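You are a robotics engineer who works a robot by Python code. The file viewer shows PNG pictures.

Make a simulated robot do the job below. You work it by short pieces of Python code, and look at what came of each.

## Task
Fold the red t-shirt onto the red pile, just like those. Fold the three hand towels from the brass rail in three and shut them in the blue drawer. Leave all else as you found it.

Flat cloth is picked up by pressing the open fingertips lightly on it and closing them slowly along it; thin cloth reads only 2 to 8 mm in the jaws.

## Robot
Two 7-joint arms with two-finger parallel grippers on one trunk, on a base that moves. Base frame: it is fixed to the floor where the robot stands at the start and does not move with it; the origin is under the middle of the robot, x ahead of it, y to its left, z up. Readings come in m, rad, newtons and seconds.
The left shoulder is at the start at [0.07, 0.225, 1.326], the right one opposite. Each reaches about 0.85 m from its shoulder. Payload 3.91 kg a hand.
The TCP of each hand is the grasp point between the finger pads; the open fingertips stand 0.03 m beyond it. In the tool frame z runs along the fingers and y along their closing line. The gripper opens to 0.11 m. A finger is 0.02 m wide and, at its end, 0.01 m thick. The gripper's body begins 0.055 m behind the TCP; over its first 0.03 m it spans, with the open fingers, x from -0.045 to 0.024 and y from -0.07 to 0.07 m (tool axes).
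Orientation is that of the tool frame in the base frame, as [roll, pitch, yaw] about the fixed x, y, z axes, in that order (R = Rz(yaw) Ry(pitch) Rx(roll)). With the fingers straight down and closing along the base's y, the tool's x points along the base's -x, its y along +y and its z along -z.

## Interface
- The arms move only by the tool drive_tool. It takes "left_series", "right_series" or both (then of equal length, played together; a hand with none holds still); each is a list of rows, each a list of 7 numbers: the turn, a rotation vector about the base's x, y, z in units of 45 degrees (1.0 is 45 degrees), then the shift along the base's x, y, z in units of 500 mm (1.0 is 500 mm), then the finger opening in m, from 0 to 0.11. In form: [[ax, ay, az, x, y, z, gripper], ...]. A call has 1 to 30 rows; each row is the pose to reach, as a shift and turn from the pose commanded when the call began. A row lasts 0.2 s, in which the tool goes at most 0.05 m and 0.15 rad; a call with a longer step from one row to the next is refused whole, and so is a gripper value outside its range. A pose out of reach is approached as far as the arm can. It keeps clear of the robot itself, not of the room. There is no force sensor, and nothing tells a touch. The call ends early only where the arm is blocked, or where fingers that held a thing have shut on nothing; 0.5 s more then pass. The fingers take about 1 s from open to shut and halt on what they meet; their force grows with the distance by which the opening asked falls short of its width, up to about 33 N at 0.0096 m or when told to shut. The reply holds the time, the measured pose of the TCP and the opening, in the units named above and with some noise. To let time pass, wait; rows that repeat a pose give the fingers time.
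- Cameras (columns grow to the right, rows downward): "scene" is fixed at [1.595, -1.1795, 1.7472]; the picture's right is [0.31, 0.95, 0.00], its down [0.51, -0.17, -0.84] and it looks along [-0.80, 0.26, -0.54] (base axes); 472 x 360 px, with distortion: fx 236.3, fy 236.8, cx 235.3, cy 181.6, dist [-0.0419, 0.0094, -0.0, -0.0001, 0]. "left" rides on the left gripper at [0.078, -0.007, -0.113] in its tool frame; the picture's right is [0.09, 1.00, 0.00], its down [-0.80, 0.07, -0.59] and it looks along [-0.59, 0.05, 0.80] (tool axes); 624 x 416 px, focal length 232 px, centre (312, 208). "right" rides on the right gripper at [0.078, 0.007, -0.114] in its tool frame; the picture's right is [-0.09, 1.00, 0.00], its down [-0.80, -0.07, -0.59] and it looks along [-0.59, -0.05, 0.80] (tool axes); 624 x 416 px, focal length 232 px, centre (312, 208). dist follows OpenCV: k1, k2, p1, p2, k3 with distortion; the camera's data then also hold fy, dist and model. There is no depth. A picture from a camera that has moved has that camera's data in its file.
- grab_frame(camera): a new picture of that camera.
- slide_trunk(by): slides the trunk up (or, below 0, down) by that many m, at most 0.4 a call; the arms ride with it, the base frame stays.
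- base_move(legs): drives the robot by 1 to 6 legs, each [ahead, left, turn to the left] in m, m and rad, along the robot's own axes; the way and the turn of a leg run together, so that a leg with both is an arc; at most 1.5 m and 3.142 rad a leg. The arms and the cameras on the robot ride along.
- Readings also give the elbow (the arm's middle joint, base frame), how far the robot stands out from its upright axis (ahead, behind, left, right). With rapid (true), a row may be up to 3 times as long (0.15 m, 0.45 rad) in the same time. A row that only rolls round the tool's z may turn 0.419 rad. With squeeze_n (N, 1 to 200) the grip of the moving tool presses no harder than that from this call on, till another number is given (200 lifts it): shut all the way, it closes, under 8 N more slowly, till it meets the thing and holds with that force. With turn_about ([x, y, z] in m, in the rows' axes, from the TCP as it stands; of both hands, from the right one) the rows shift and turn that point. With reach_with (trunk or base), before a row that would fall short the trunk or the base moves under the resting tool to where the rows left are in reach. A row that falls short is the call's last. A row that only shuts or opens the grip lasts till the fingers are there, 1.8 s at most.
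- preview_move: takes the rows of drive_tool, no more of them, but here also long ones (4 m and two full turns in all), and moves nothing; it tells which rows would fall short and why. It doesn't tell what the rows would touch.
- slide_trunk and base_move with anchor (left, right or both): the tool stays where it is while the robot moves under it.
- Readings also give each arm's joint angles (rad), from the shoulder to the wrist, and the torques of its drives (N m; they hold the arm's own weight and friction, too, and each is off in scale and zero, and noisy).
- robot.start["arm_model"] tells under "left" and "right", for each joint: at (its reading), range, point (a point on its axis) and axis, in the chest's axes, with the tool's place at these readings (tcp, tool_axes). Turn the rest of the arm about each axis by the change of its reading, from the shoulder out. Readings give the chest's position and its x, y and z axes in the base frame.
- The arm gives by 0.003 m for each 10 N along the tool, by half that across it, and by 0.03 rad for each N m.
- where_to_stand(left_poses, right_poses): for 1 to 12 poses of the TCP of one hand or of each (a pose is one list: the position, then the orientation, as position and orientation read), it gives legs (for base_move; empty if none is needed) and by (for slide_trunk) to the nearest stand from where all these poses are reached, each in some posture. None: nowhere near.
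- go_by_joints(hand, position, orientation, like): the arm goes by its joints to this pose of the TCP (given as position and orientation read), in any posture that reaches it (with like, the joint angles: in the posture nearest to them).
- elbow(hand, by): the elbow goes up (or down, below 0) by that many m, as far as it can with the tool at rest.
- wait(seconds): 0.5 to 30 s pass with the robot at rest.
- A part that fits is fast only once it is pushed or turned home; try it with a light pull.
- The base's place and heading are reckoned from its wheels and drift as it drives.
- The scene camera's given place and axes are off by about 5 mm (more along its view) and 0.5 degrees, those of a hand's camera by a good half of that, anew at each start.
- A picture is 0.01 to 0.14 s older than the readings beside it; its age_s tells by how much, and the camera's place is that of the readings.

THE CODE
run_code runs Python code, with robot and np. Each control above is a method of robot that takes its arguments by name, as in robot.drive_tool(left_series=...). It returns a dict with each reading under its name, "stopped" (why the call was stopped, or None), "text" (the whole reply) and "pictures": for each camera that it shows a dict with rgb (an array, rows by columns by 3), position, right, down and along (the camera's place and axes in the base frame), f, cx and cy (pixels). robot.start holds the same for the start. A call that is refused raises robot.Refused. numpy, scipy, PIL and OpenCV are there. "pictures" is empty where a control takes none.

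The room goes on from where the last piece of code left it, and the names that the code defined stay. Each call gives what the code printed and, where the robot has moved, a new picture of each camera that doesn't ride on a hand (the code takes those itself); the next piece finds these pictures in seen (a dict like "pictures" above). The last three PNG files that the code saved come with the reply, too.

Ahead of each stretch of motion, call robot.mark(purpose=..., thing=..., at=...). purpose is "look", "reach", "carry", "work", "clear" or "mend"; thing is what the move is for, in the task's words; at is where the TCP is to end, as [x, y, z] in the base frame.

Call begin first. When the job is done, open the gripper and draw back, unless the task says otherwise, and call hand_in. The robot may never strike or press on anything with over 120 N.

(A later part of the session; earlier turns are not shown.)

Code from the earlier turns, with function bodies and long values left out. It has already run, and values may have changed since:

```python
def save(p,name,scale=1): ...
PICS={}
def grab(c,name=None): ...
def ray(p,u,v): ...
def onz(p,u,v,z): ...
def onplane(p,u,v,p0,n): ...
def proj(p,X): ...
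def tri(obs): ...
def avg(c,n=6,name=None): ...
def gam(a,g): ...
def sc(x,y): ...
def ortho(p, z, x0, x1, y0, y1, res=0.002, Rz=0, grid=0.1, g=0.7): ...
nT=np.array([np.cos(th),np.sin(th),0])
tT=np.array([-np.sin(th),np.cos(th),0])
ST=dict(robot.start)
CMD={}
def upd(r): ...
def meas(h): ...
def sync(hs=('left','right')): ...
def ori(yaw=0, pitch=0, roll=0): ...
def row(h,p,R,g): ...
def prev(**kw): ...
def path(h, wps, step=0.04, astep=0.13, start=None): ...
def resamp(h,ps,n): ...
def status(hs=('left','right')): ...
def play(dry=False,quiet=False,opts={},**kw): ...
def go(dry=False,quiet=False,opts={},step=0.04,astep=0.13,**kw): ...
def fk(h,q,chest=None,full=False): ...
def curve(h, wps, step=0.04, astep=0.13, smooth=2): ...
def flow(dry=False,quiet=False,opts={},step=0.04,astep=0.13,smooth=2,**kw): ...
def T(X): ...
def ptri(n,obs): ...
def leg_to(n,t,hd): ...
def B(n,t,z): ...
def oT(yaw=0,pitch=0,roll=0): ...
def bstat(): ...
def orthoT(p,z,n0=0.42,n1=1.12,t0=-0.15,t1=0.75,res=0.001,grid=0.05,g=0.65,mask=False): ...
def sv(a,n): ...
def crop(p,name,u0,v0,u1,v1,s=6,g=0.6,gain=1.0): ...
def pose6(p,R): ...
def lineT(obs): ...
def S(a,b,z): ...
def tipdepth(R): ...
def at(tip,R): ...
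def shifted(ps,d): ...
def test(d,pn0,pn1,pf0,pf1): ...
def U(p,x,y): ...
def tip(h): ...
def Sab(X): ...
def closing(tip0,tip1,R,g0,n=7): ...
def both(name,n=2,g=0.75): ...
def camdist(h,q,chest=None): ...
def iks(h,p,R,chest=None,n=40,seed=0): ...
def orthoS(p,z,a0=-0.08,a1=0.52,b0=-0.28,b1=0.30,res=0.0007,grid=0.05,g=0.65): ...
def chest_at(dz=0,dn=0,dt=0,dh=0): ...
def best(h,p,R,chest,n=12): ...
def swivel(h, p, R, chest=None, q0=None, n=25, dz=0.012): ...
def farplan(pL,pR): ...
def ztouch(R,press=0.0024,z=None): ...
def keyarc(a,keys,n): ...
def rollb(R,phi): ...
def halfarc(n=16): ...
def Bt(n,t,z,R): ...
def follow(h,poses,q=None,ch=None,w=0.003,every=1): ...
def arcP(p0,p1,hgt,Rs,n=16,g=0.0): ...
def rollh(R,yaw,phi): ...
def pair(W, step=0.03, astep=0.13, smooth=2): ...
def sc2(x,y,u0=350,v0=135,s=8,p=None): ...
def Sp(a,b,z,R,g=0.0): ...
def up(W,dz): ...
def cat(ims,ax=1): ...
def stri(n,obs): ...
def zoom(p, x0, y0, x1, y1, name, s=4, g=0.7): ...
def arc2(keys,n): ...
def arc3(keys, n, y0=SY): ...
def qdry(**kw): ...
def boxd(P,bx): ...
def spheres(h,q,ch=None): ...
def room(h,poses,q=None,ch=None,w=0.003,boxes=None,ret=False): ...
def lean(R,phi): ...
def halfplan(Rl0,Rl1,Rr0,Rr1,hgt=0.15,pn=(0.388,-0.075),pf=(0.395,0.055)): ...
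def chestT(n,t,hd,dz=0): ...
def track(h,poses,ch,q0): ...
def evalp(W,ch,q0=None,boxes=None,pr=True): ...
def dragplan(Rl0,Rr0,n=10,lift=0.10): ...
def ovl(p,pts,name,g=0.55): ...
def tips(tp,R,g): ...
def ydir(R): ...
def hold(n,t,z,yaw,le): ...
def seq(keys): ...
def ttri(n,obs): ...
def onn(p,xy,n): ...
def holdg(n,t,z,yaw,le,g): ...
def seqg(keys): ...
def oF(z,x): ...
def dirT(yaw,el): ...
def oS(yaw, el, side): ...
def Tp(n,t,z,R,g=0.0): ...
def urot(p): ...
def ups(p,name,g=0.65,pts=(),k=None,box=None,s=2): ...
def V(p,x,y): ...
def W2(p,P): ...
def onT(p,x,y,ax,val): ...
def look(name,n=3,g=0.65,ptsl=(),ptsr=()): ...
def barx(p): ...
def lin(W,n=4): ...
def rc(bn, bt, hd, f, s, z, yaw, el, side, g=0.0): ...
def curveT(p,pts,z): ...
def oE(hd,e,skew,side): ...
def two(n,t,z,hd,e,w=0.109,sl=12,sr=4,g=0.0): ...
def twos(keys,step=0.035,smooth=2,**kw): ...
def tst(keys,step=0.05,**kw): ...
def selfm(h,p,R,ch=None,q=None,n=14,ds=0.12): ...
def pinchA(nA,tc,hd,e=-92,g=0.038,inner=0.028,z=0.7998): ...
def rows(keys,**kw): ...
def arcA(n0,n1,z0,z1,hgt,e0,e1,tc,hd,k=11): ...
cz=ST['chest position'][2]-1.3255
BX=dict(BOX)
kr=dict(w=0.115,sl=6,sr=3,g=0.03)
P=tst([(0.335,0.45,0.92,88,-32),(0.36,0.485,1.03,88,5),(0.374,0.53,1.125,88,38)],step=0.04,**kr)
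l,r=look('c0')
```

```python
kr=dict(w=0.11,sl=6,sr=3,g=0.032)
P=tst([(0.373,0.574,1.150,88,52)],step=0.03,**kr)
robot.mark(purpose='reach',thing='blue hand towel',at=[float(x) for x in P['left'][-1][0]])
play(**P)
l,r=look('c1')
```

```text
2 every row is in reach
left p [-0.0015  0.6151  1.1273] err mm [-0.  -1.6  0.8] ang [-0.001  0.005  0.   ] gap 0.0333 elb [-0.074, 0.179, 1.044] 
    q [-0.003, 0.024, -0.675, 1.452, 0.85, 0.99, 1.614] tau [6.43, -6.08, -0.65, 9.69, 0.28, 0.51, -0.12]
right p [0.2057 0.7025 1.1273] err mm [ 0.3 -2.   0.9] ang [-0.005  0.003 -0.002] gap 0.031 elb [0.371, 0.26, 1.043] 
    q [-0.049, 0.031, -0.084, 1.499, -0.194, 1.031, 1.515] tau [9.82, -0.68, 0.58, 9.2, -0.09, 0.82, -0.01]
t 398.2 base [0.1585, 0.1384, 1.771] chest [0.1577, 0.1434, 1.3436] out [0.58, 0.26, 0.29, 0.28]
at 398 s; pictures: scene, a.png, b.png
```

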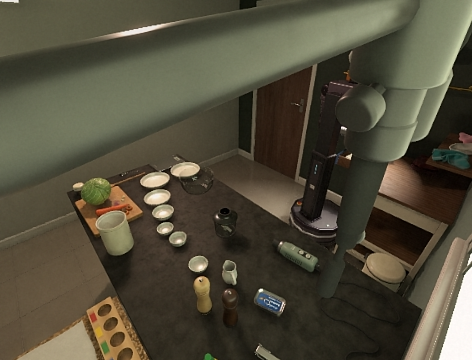

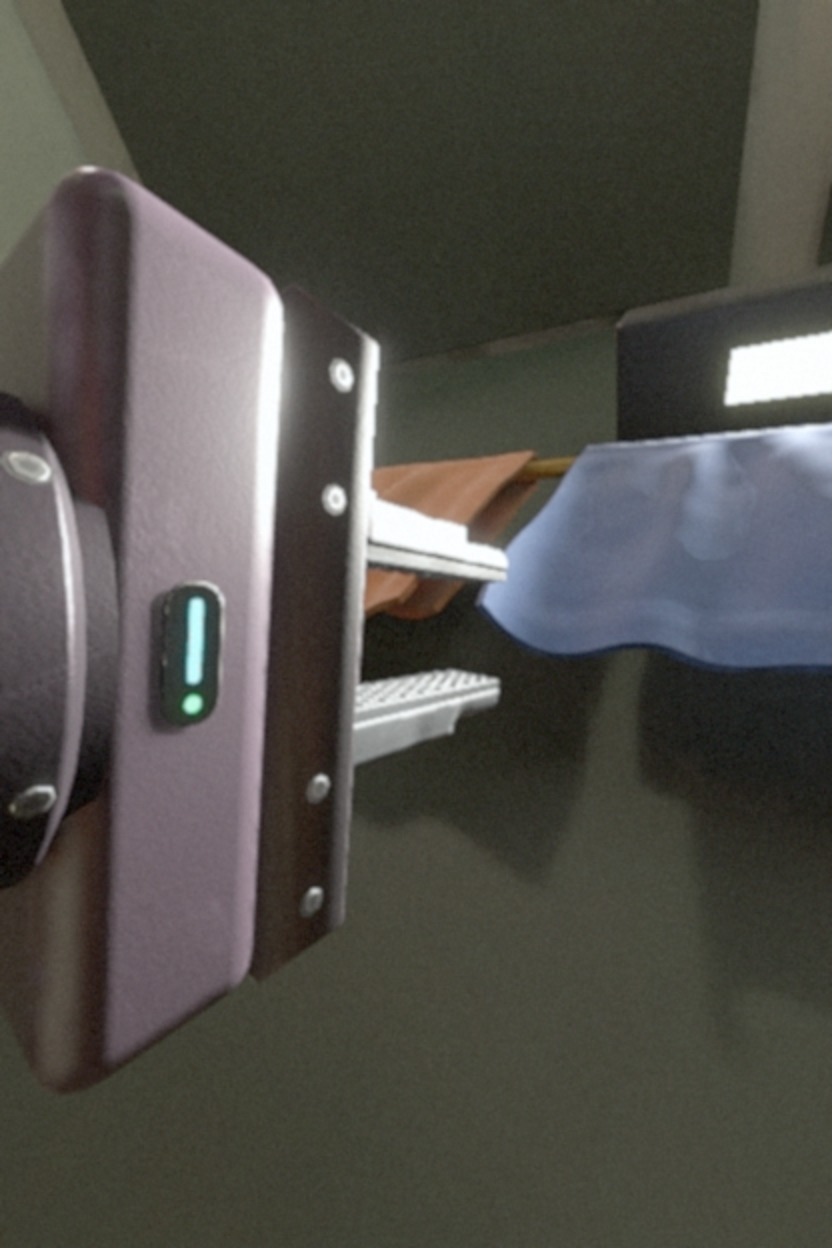

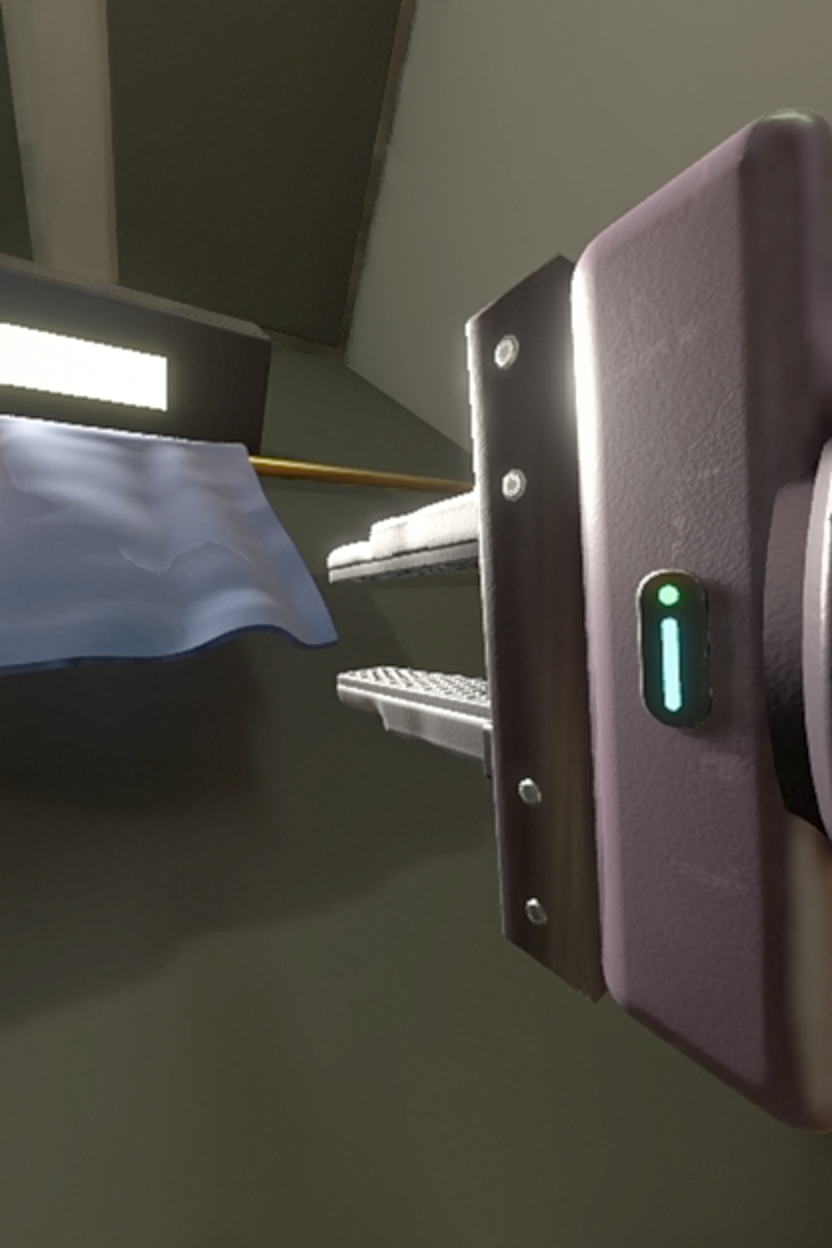

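```python
l0,r0=PICS['Lc0'],PICS['Rc0']
cL=ttri('L corner',[V(l0,515,602),V(l,479,602)])
cR=ttri('R corner',[V(r0,288,626),V(r,339,641)])
ttri('L top',[V(l0,597,387),V(l,587,447)]);ttri('R top',[V(r0,229,389),V(r,246,446)])
ttri('L dip',[V(l0,585,636),V(l,565,657)]);ttri('L bump',[V(l0,653,627),V(l,640,647)])
ttri('R bump',[V(r0,220,617),V(r,262,627)]);ttri('R dip',[V(r0,265,631),V(r,318,648)])
ups(l,'a.png',g=0.5,box=(400,480,700,780),s=3); ups(r,'b.png',g=0.5,box=(150,480,450,780),s=3);
```

```text
L corner [0.248 0.591 1.182] [[-0.2, -0.7], [0.2, 0.8]]
R corner [0.502 0.609 1.186] [[-0.0, 0.1], [0.0, -0.1]]
L top [0.246 0.615 1.426] [[-0.0, -0.1], [0.0, 0.1]]
R top [0.517 0.605 1.422] [[-0.2, 0.4], [0.1, -0.4]]
L dip [0.28  0.62  1.186] [[-0.1, -1.7], [0.0, 2.1]]
L bump [0.31  0.612 1.19 ] [[-0.0, -0.4], [-0.0, 0.5]]
R bump [0.465 0.598 1.187] [[0.1, -0.2], [-0.1, 0.3]]
R dip [0.49  0.609 1.183] [[-0.4, 0.9], [0.4, -1.0]]
at 398 s; pictures: a.png, b.png
```

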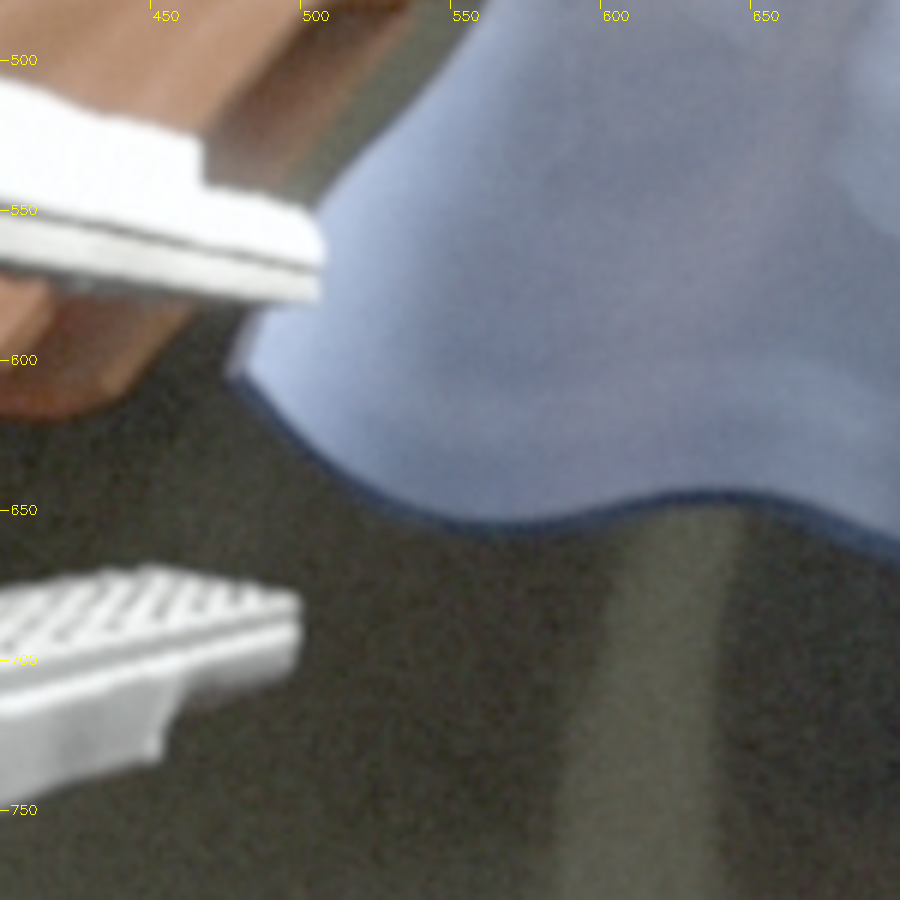

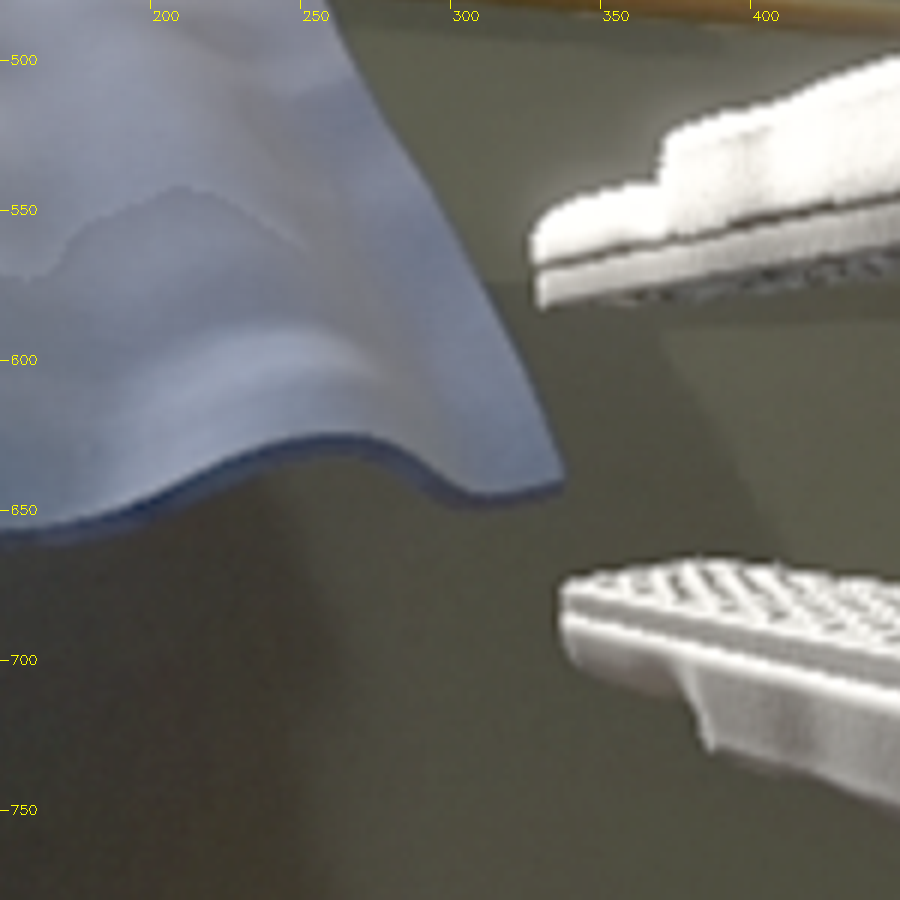

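```python
RL=oE(88,52,6,-1); RR=oE(88,52,3,1)
W={'left':[Tp(0.264,0.600,1.160,RL,0.04),Tp(0.264,0.606,1.178,RL,0.04),Tp(0.264,0.606,1.206,RL,0.04)],
   'right':[Tp(0.481,0.598,1.160,RR,0.036),Tp(0.481,0.605,1.180,RR,0.036),Tp(0.481,0.605,1.208,RR,0.036)]}
P=pair(W,step=0.016,smooth=0.6); print(qdry(**P))
robot.mark(purpose='reach',thing='blue hand towel',at=[float(x) for x in P['left'][-1][0]])
play(**P)
l,r=look('c2')
ups(l,'a.png',g=0.5,box=(330,430,730,830),s=2); ups(r,'b.png',g=0.5,box=(120,430,520,830),s=2);
```

```text
every row is in reach
left p [-0.0128  0.6409  1.1832] err mm [-0.2 -1.8  0.7] ang [-0.003  0.004  0.002] gap 0.0402 elb [-0.094, 0.198, 1.046] 
    q [0.073, 0.079, -0.688, 1.576, 0.792, 0.82, 1.536] tau [7.62, -4.88, 0.67, 9.82, 0.12, 0.53, -0.06]
right p [0.1891 0.7331 1.1855] err mm [ 0.2 -2.1  1.1] ang [ 0.002  0.    -0.003] gap 0.036 elb [0.357, 0.286, 1.045] 
    q [0.045, 0.002, -0.079, 1.56, -0.194, 0.88, 1.518] tau [11.83, -1.9, 0.23, 9.31, -0.06, 0.93, -0.01]
t 399.7 base [0.1585, 0.1383, 1.771] chest [0.1572, 0.1437, 1.3436] out [0.62, 0.26, 0.3, 0.28]
at 401 s; pictures: scene, a.png, b.png
```

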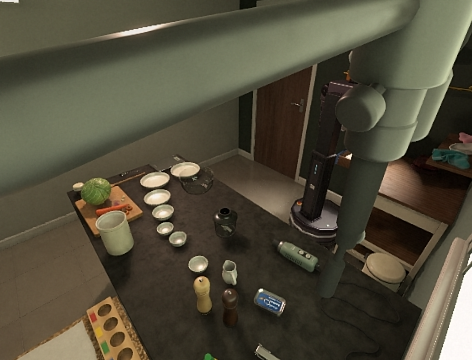

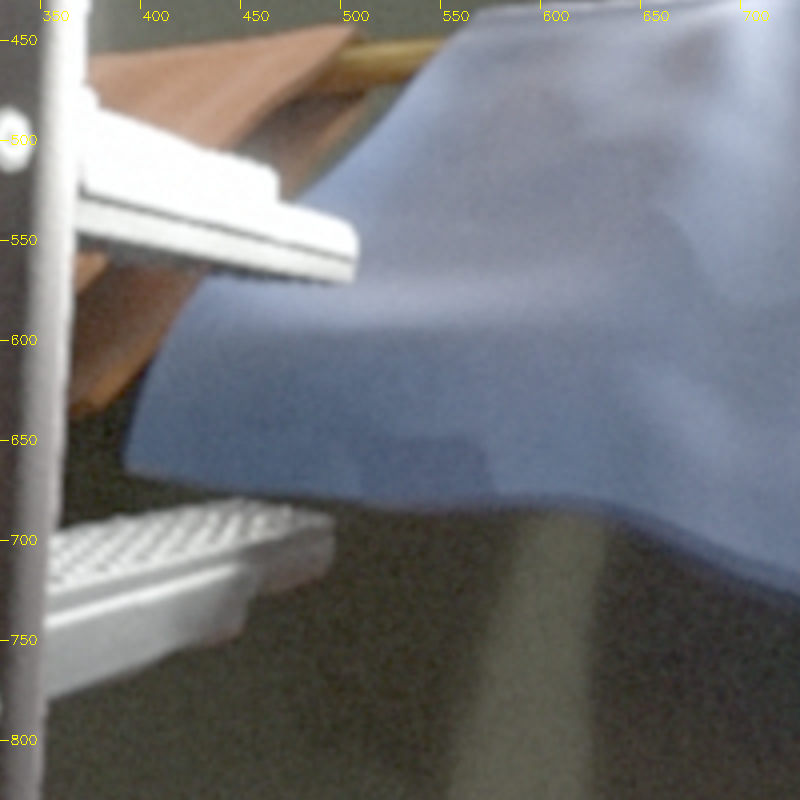

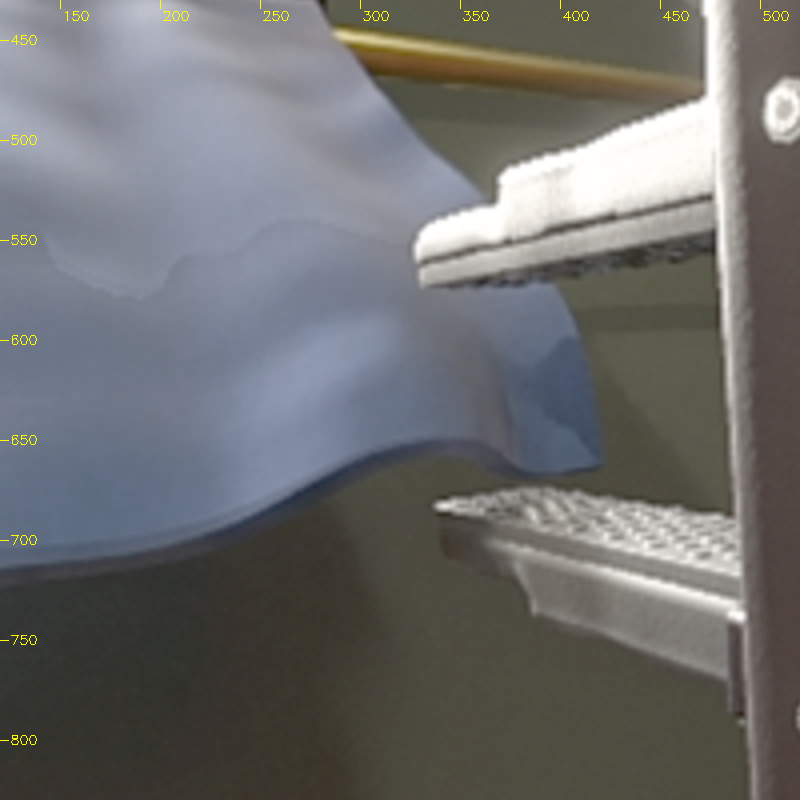

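```python
for z in (1.182,1.185,1.188):
    print(z,'L',onT(l,393,664,'z',z),onT(l,480,680,'z',z),onT(l,560,682,'z',z),'R',onT(r,421,664,'z',z),onT(r,375,665,'z',z),onT(r,340,652,'z',z))
print(T(tip('left')),T(tip('right')))
```

```text
1.182 L [0.2412 0.605  1.182 ] [0.2723 0.6052 1.182 ] [0.2963 0.6003 1.182 ] R [0.4929 0.6009 1.182 ] [0.475  0.5986 1.182 ] [0.4618 0.5917 1.182 ]
1.185 L [0.2385 0.6083 1.185 ] [0.2707 0.6086 1.185 ] [0.2955 0.6035 1.185 ] R [0.4959 0.6041 1.185 ] [0.4774 0.6017 1.185 ] [0.4638 0.5946 1.185 ]
1.188 L [0.2358 0.6117 1.188 ] [0.269  0.6119 1.188 ] [0.2947 0.6067 1.188 ] R [0.499  0.6072 1.188 ] [0.4798 0.6048 1.188 ] [0.4657 0.5974 1.188 ]
[0.2631 0.6045 1.2067] [0.4803 0.6029 1.2091]
at 401 s; pictures: none, as the robot has not moved
```

```python
robot.mark(purpose='reach',thing='blue hand towel',at=[float(x) for x in CMD['left'][0]])
W={'left':[Tp(0.263,0.606,1.208,RL,0.02),Tp(0.263,0.606,1.208,RL,0.0)],'right':[Tp(0.480,0.604,1.209,RR,0.018),Tp(0.480,0.604,1.209,RR,0.0)]}
play(**W)
l,r=look('c3')
ups(l,'a.png',g=0.5,box=(330,430,730,830),s=2); ups(r,'b.png',g=0.5,box=(120,430,520,830),s=2);
```

```text
left p [-0.0134  0.6408  1.1854] err mm [ 0.1 -1.4  0.9] ang [-0.003  0.006  0.002] gap 0.0046 elb [-0.096, 0.198, 1.046] 
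    q [0.073, 0.082, -0.688, 1.585, 0.792, 0.813, 1.532] tau [7.77, -5.97, 0.91, 9.82, 0.06, 0.44, -0.08]
right p [0.1888 0.7324 1.1863] err mm [ 0.4 -1.5  0.9] ang [ 0.002  0.002 -0.001] gap 0.0042 elb [0.356, 0.285, 1.045] 
    q [0.042, 0.0, -0.08, 1.566, -0.194, 0.876, 1.518] tau [11.83, -1.39, 0.31, 9.36, -0.03, 0.83, -0.06]
t 402.2 base [0.1585, 0.1383, 1.771] chest [0.1574, 0.144, 1.3436] out [0.6, 0.26, 0.3, 0.28]
at 403 s; pictures: scene, a.png, b.png
```

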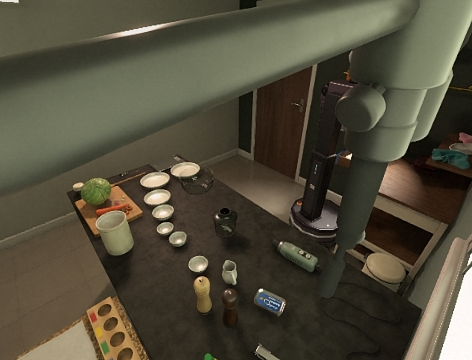

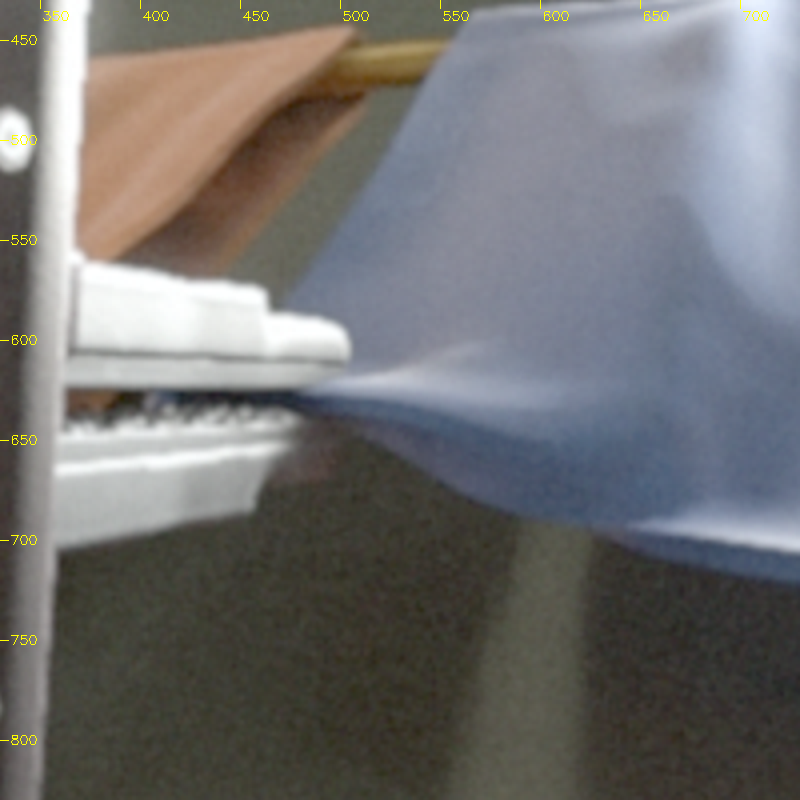

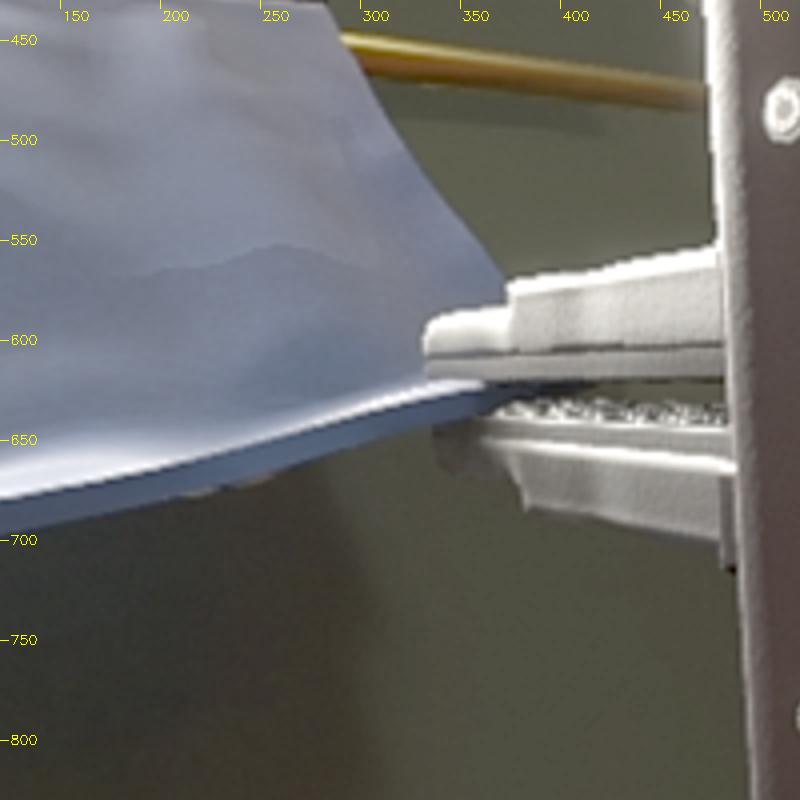

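```python
ch=chestT(0.2021,0.0584,76.5,cz)
for (n,t,z,hd,e) in [(0.335,0.47,1.33,82,6),(0.33,0.45,1.30,82,12),(0.34,0.49,1.35,82,6),(0.335,0.47,1.30,80,6)]:
    W=rows([(0.372,0.605,1.208,88,52),(0.36,0.55,1.24,86,32),(n,t,z,hd,e)],w=0.113,sl=6,sr=3)
    print(n,t,z); Q=evalp(W,ch,boxes=BX); print('     ',Q['left'][-1].round(2),Q['right'][-1].round(2))
q0={h:Q[h][-1] for h in Q}
lay=[(0.62,0.11,1.31,2,-8),(0.735,0.125,1.285,-1.8,-21),(0.733,0.125,1.25,-1.8,-23),(0.70,0.125,1.205,-1.8,-29),(0.575,0.125,1.085,-1.8,-42),(0.445,0.125,0.955,-1.8,-56),(0.45,0.125,0.93,-1.8,-63),(0.485,0.125,0.908,-1.8,-73),(0.52,0.125,0.872,-1.8,-84),(0.545,0.125,0.821,-1.8,-92)]
for dz in (cz,cz+0.025):
    Q=evalp(rows(lay,w=0.113,sl=5,sr=2),chestT(0.11,0.08,5,dz),q0=q0,boxes=BX)
    for i in range(len(lay)): print(lay[i],Q['left'][i].round(2),Q['right'][i].round(2))
```

```text
0.335 0.47 1.33
   left err 0.0358 @ 2 cam 0.11 {}
   right err 0.0784 @ 2 cam 0.11 {}
   arms (np.float64(0.016), 'cam', 'cam', 2)
      [ 0.17 -0.02 -1.23  2.48  1.44 -0.21  0.64] [-0.45 -0.37 -0.35  2.48 -0.03 -0.25  1.1 ]
0.33 0.45 1.3
   left err 0.0297 @ 2 cam 0.11 {}
   right err 0.0649 @ 2 cam 0.11 {}
   arms (np.float64(0.021), 'cam', 'cam', 2)
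      [ 0.15  0.28 -1.38  2.48  1.44 -0.01  0.93] [-0.68 -0.37 -0.16  2.48 -0.35  0.08  1.26]
0.34 0.49 1.35
   left err 0.0271 @ 2 cam 0.11 {}
   right err 0.0533 @ 2 cam 0.11 {}
   arms (np.float64(0.01), 'cam', 'cam', 2)
      [ 0.24 -0.09 -1.13  2.48  1.44 -0.36  0.55] [ 0.92  0.83 -1.43  2.48  1.44 -0.85  1.57]
0.335 0.47 1.3
   left err 0.0317 @ 2 cam 0.11 {}
   right err 0.0682 @ 2 cam 0.11 {}
   arms (np.float64(0.011), 'cam', 'cam', 2)
      [ 0.19  0.2  -1.27  2.48  1.44 -0.24  0.87] [-0.6  -0.37 -0.34  2.48 -0.08 -0.11  1.1 ]
   left err 0.0003 @ 5 cam 0.11 {}
   right err 0.028 @ 8 cam 0.11 {}
   arms (np.float64(0.036), 'cam', 'cam', 0)
(0.62, 0.11, 1.31, 2, -8) [ 0.4   0.15 -0.79  2.46  1.37 -1.09  0.76] [ 0.24 -0.23 -0.73  2.48  1.44 -0.79  0.32]
(0.735, 0.125, 1.285, -1.8, -21) [ 0.47 -0.37 -0.21  2.02  0.77 -1.25  0.7 ] [ 0.54 -0.37 -0.43  2.01  1.44 -0.95  0.35]
(0.733, 0.125, 1.25, -1.8, -23) [ 0.38 -0.37 -0.19  2.03  0.62 -1.22  0.81] [ 0.45 -0.35 -0.44  2.02  1.38 -0.95  0.43]
(0.7, 0.125, 1.205, -1.8, -29) [ 0.28 -0.24 -0.29  2.11  0.74 -1.3   0.84] [ 0.32 -0.37 -0.47  2.1   1.44 -0.92  0.36]
(0.575, 0.125, 1.085, -1.8, -42) [-0.13  0.02 -0.48  2.36  0.91 -1.31  0.88] [-0.22 -0.37 -0.68  2.34  1.44 -0.76  0.34]
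(0.445, 0.125, 0.955, -1.8, -56) [-0.77 -0.12 -0.33  2.43  0.42 -1.07  1.06] [-0.63 -0.08 -0.8   2.35  1.29 -0.74  0.78]
(0.45, 0.125, 0.93, -1.8, -63) [-0.61  0.   -0.37  2.34  0.56 -1.23  1.11] [-0.55 -0.18 -0.7   2.26  1.38 -0.87  0.65]
(0.485, 0.125, 0.908, -1.8, -73) [-0.31  0.07 -0.38  2.14  0.58 -1.5   1.23] [-0.38 -0.37 -0.47  2.08  1.44 -1.    0.42]
(0.52, 0.125, 0.872, -1.8, -84) [-0.08  0.01 -0.33  1.84  0.54 -1.65  1.24] [-0.15 -0.37 -0.3   1.8   1.44 -1.18  0.43]
(0.545, 0.125, 0.821, -1.8, -92) [ 0.07 -0.08 -0.26  1.52  0.5  -1.64  1.22] [ 0.18 -0.03 -0.56  1.41  1.44 -1.69  0.81]
   left err 0.0002 @ 0 cam 0.11 {}
   right err 0.015 @ 8 cam 0.11 {}
   arms (np.float64(0.036), 'cam', 'cam', 0)
(0.62, 0.11, 1.31, 2, -8) [ 0.27  0.25 -0.77  2.47  1.11 -1.02  1.05] [ 0.19 -0.04 -0.77  2.48  1.37 -0.8   0.56]
(0.735, 0.125, 1.285, -1.8, -21) [ 0.37 -0.33 -0.18  2.05  0.49 -1.21  0.95] [ 0.5  -0.22 -0.52  2.02  1.41 -1.01  0.54]
(0.733, 0.125, 1.25, -1.8, -23) [ 0.29 -0.37 -0.15  2.04  0.43 -1.17  0.95] [ 0.41 -0.19 -0.52  2.02  1.31 -1.    0.64]
(0.7, 0.125, 1.205, -1.8, -29) [ 0.18 -0.28 -0.23  2.11  0.52 -1.23  0.96] [ 0.3  -0.24 -0.54  2.08  1.44 -0.97  0.5 ]
(0.575, 0.125, 1.085, -1.8, -42) [-0.28 -0.15 -0.36  2.34  0.61 -1.2   0.95] [-0.2  -0.24 -0.69  2.3   1.44 -0.81  0.5 ]
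(0.445, 0.125, 0.955, -1.8, -56) [-0.8  -0.2  -0.25  2.37  0.24 -1.    1.12] [-0.6   0.03 -0.79  2.28  1.22 -0.77  0.97]
(0.45, 0.125, 0.93, -1.8, -63) [-0.65 -0.11 -0.28  2.28  0.4  -1.15  1.13] [-0.53 -0.04 -0.71  2.2   1.27 -0.92  0.89]
(0.485, 0.125, 0.908, -1.8, -73) [-0.36 -0.   -0.32  2.08  0.47 -1.42  1.25] [-0.34 -0.37 -0.44  2.    1.44 -1.02  0.44]
(0.52, 0.125, 0.872, -1.8, -84) [-0.11 -0.04 -0.28  1.78  0.45 -1.58  1.27] [-0.11 -0.37 -0.28  1.71  1.44 -1.19  0.45]
(0.545, 0.125, 0.821, -1.8, -92) [ 0.07 -0.11 -0.21  1.45  0.4  -1.56  1.27] [ 0.14 -0.26 -0.28  1.32  1.44 -1.41  0.58]
at 403 s; pictures: none, as the robot has not moved
```

```python
kb=dict(w=0.113,sl=5,sr=2)
P=tst([(0.370,0.575,1.225,87,40,dict(w=0.110)),(0.355,0.565,1.28,83,20,dict(w=0.112)),(0.345,0.575,1.345,78,4)],step=0.035,**kb)
for h in P: room(h,P[h],boxes=BX)
robot.mark(purpose='carry',thing='blue hand towel',at=[float(x) for x in P['left'][-1][0]])
play(**P)
l,r=look('c4')
```

```text
7 every row is in reach
left {'towels': (0.064, 'hand', 2)}
right {'towels': (0.072, 'hand', 0)}
left p [-0.0366  0.6106  1.344 ] err mm [-0.3 -1.3  1.1] ang [ 0.005  0.004 -0.004] gap 0.0045 elb [-0.071, 0.241, 1.054] 
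    q [0.201, -0.028, -0.7, 2.431, 0.949, -0.756, 0.876] tau [6.69, -4.85, 0.79, 6.24, -1.01, 0.67, -0.04]
right p [0.1877 0.6612 1.3442] err mm [ 0.2 -2.2  1.3] ang [-0.001  0.004 -0.003] gap 0.0034 elb [0.32, 0.291, 1.049] 
    q [0.096, -0.089, -0.499, 2.475, 0.674, -0.813, 0.976] tau [8.29, -2.94, 0.63, 6.15, -0.94, 1.28, 0.04]
t 406.6 base [0.1585, 0.1383, 1.771] chest [0.1572, 0.1432, 1.3439] out [0.54, 0.26, 0.29, 0.28]
at 407 s; pictures: scene, a.png, b.png
```

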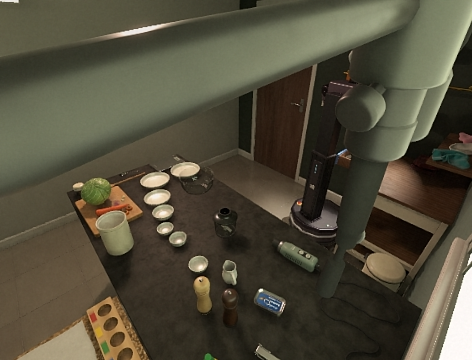

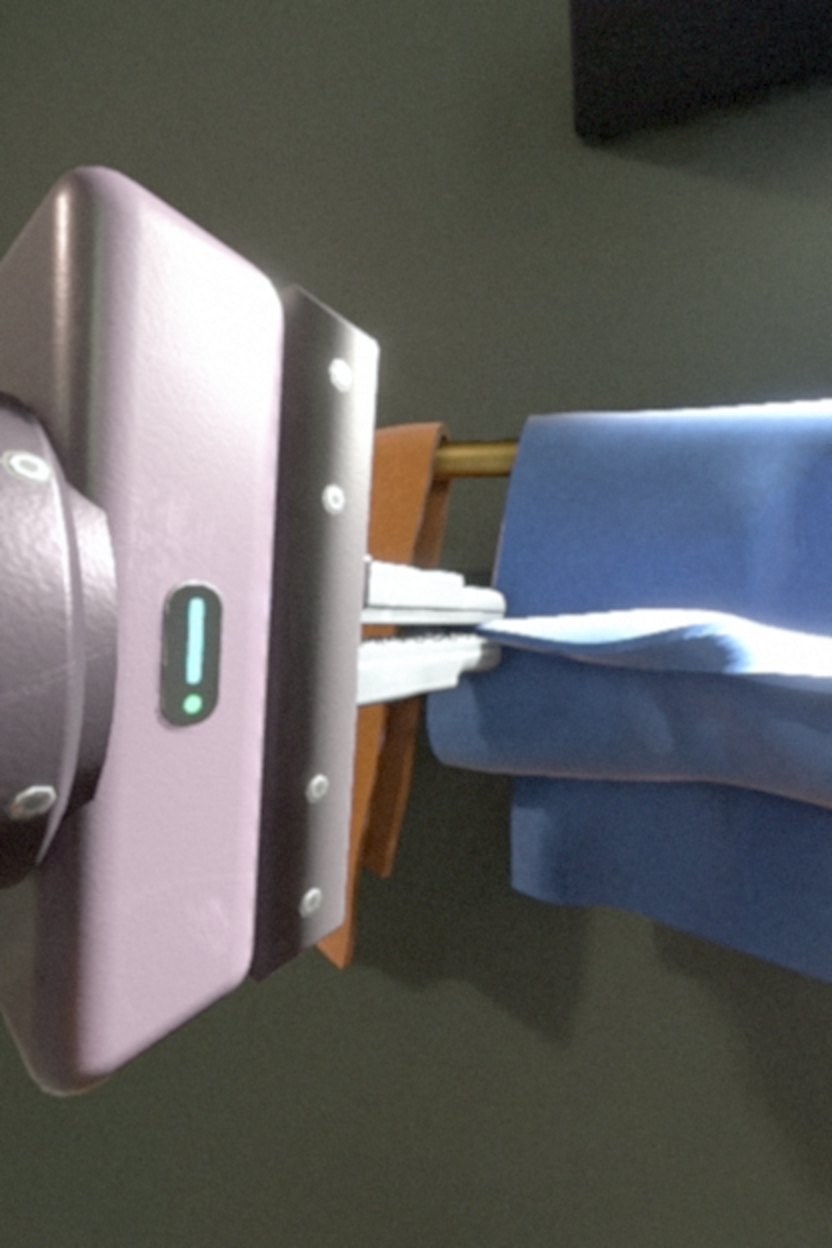

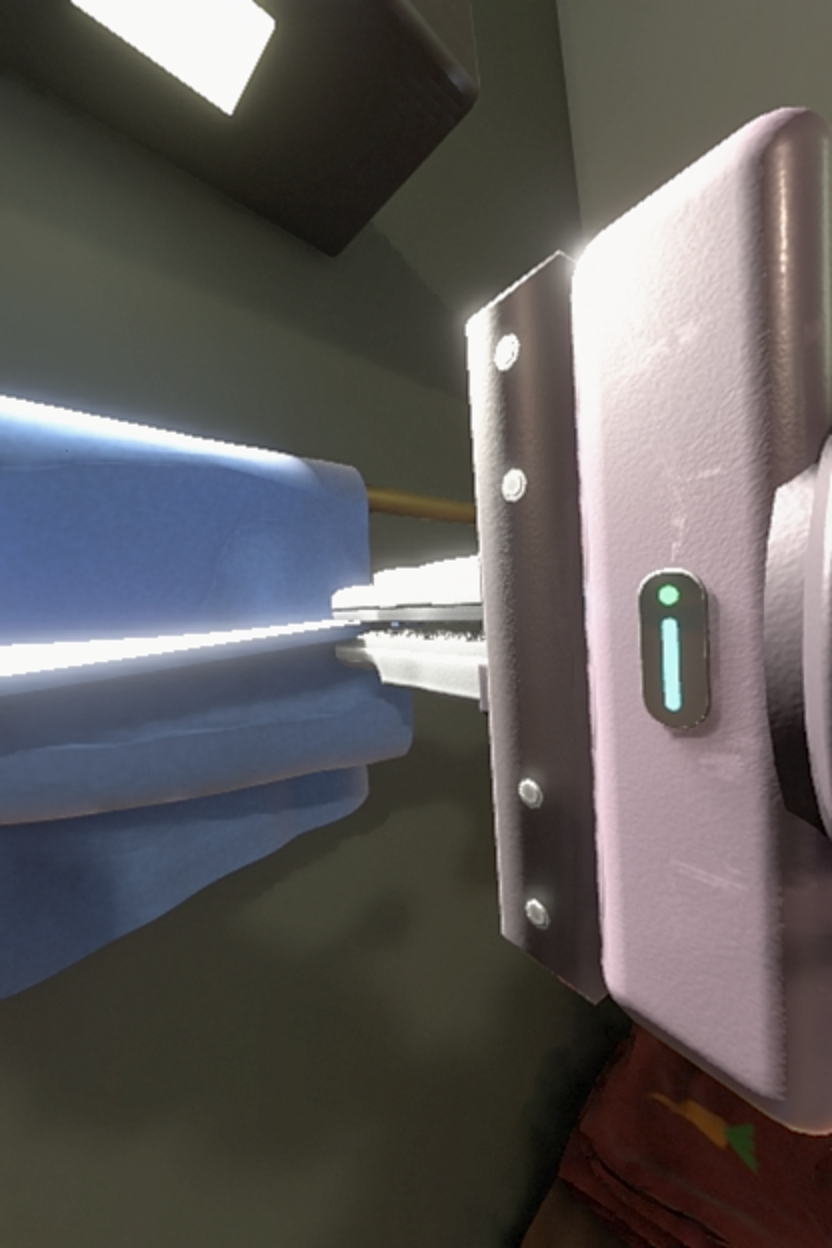

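```python
def legs_via(pts):
    x,y,h=ST['robot x, y, heading']; out=[]
    for n,t,hd in pts:
        q=(n*nT+t*tT)[:2]; d=q-[x,y]; c,s=np.cos(h),np.sin(h); d=np.array([c*d[0]+s*d[1],-s*d[0]+c*d[1]]); w=np.radians(25+hd)-h
        if abs(w)>1e-3: d=np.linalg.solve(np.array([[np.sin(w),-(1-np.cos(w))],[1-np.cos(w),np.sin(w)]])/w,d)
        out.append([float(d[0]),float(d[1]),float(w)]); x,y=q; h+=w
    return out
lg=legs_via([(0.125,-0.06,56),(0.11,0.08,5)]); print(lg)
robot.mark(purpose='carry',thing='blue hand towel',at=[float(x) for x in B(0.61,0.23,1.345)])
r=robot.base_move(legs=lg); upd(r); sync(); print(r['stopped']); bstat(); status()
l,r=look('c5')
```

```text
[[-0.1401347687755016, 0.02298712528105674, -0.357283305884593], [0.06009529815850029, 0.13257469248759277, -0.8901179185171081]]
None
base T [0.1115 0.082  0.    ] 5.137580023881302
left T [0.599  0.2196 1.3439] elbow T [0.2372 0.2933 1.054 ]
right T [ 0.6247 -0.0093  1.3443] elbow T [ 0.2514 -0.1139  1.049 ]
left p [0.4501 0.4522 1.3439] err mm [0. 0. 0.] ang [0. 0. 0.] gap 0.0045 elb [0.091, 0.366, 1.054] 
    q [0.202, -0.035, -0.7, 2.433, 0.958, -0.763, 0.866] tau [7.14, -5.18, 1.6, 6.79, -1.08, 0.76, 0.01]
right p [0.5701 0.2556 1.3443] err mm [0. 0. 0.] ang [0. 0. 0.] gap 0.0034 elb [0.276, 0.003, 1.049] 
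    q [0.12, -0.033, -0.515, 2.473, 0.707, -0.824, 1.011] tau [9.74, -3.24, 1.53, 6.16, -0.88, 1.36, -0.01]
t 411.8 base [0.0664, 0.1214, 0.526] chest [0.0692, 0.1195, 1.344] out [0.54, 0.26, 0.29, 0.29]
at 414 s; pictures: scene, a.png, b.png
```

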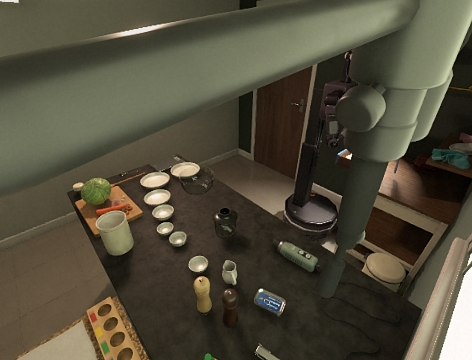

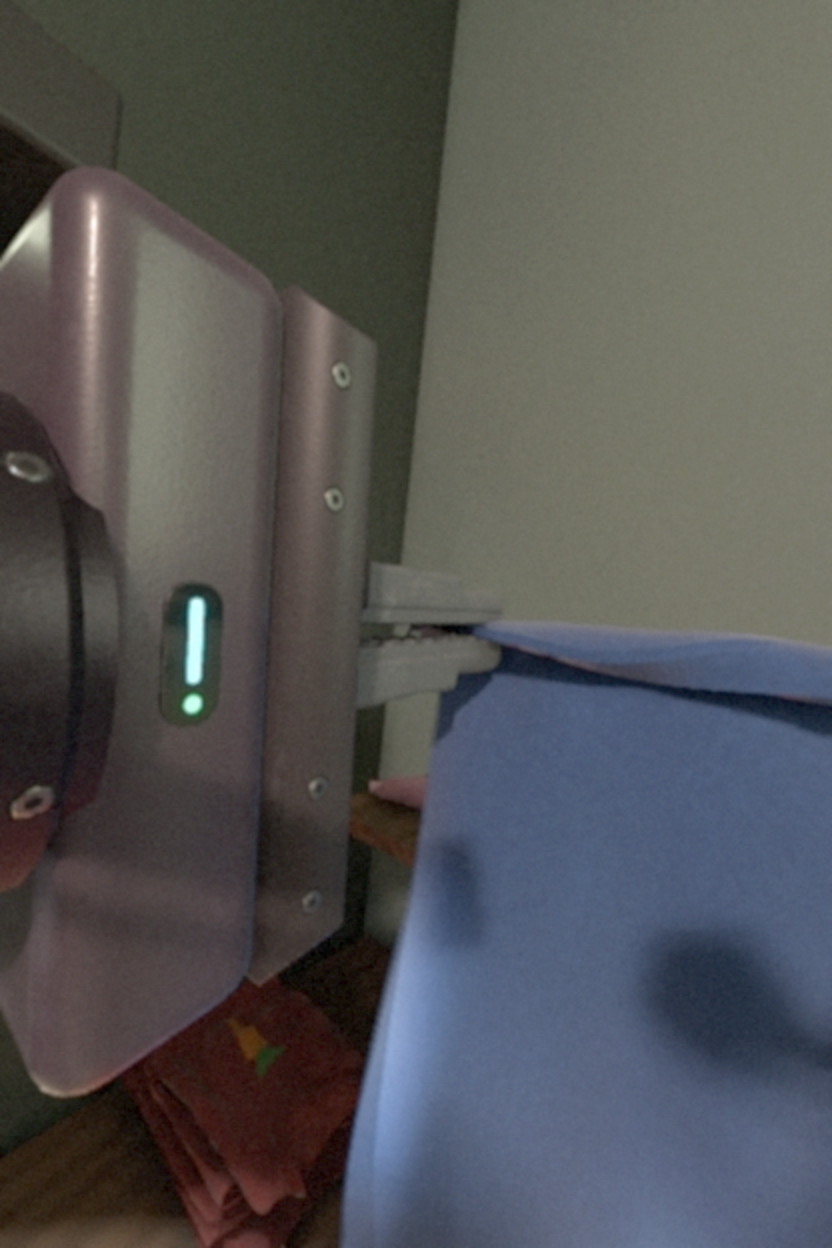

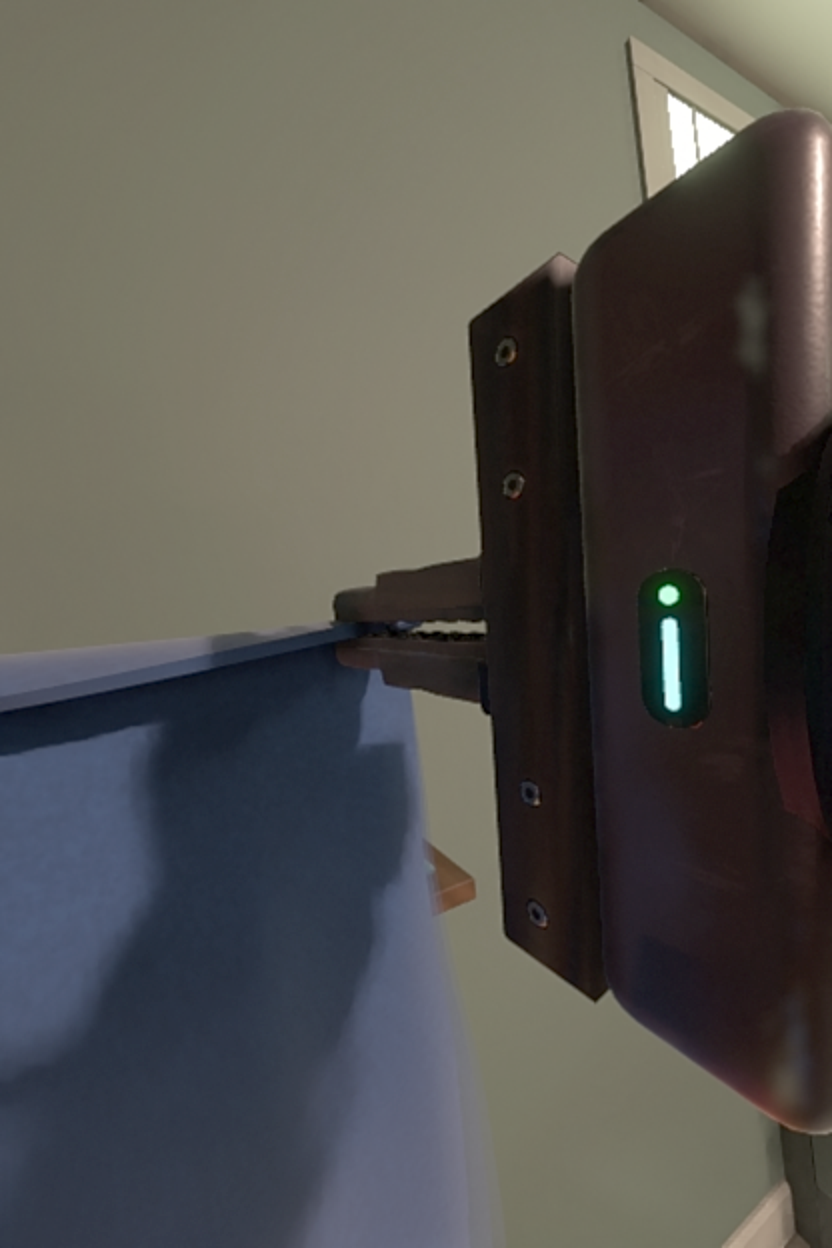

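```python
kb=dict(w=0.114,sl=5,sr=2)
lay=[(0.70,0.12,1.32,0,-10),(0.735,0.125,1.285,-1.8,-21),(0.733,0.125,1.25,-1.8,-23),(0.70,0.125,1.205,-1.8,-29),(0.575,0.125,1.085,-1.8,-42),(0.445,0.125,0.955,-1.8,-56),(0.45,0.125,0.93,-1.8,-63),(0.485,0.125,0.908,-1.8,-73),(0.52,0.125,0.872,-1.8,-84),(0.545,0.125,0.821,-1.8,-92)]
P=tst(lay,**kb)
P=tst(lay[:6],**kb)
print(pinchA(0.7315,0.1335,-1.8))
for k in ['t4','t5','t6','t7','t8','t9','t10','t11','t12']:
    p=PICS['L'+k]; print(k,T(p['position']).round(3),T(p['along']).round(2))
```

```text
18 every row is in reach
13 every row is in reach
([(0.7225, 0.1335, 0.8138, -1.8, -92, {'g': 0.038}), (0.7225, 0.1335, 0.7998, -1.8, -92, {'g': 0.038})], [(np.float64(0.7200000000000001), 0.1335, 0.7998, -1.8, -92, {'g': np.float64(0.03166666666666667)}), (np.float64(0.7175), 0.1335, 0.7998, -1.8, -92, {'g': np.float64(0.025333333333333336)}), (np.float64(0.7150000000000001), 0.1335, 0.7998, -1.8, -92, {'g': np.float64(0.019)}), (np.float64(0.7125), 0.1335, 0.7998, -1.8, -92, {'g': np.float64(0.012666666666666668)}), (np.float64(0.7100000000000001), 0.1335, 0.7998, -1.8, -92, {'g': np.float64(0.006333333333333336)}), (np.float64(0.7075), 0.1335, 0.7998, -1.8, -92, {'g': np.float64(0.0)})], 0.7075)
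t4 [0.521 0.071 1.342] [0.77 0.64 0.04]
t5 [0.637 0.168 1.373] [ 0.74  0.41 -0.53]
t6 [0.371 0.175 1.081] [ 0.43  0.52 -0.74]
t7 [0.557 0.181 0.969] [-0.08  0.52 -0.85]
t8 [0.704 0.181 0.989] [ 0.05  0.52 -0.85]
t9 [0.721 0.179 0.952] [-0.06  0.54 -0.84]
t10 [0.348 0.184 0.926] [ 0.68  0.52 -0.53]
t11 [0.273 0.184 0.891] [ 0.77  0.51 -0.39]
t12 [0.314 0.198 0.861] [ 0.84  0.43 -0.32]
at 417 s; pictures: scene
```

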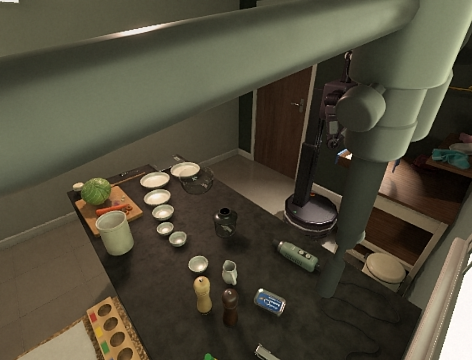

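```python
P=tst(lay[:2],step=0.03,**kb)
for h in P: room(h,P[h],boxes=BX)
robot.mark(purpose='carry',thing='blue hand towel',at=[float(x) for x in P['left'][-1][0]])
play(**P)
l,r=look('c6')
ups(PICS['Lt5'],'c.png');
```

```text
5 every row is in reach
left {}
right {}
left p [0.543  0.5209 1.295 ] err mm [ 1.3  0.8 -0.7] ang [-0.004 -0.001  0.001] gap 0.0045 elb [0.1619, 0.376, 1.084] 
    q [0.435, -0.155, -0.216, 2.075, 0.241, -1.312, 1.347] tau [10.61, -4.23, -0.68, 7.69, -0.01, 0.67, -0.04]
right p [0.6344 0.3081 1.2946] err mm [ 1.5  1.  -1.1] ang [ 0.    -0.001 -0.001] gap 0.0034 elb [0.497, -0.053, 1.189] 
    q [0.909, 0.538, -1.004, 2.094, 0.977, -1.543, 1.728] tau [16.6, -0.37, 11.32, 3.64, 0.32, 1.16, -0.03]
t 422.5 base [0.0665, 0.1215, 0.526] chest [0.0723, 0.1217, 1.3442] out [0.65, 0.26, 0.29, 0.44]
at 424 s; pictures: scene, a.png, b.png, c.png
```

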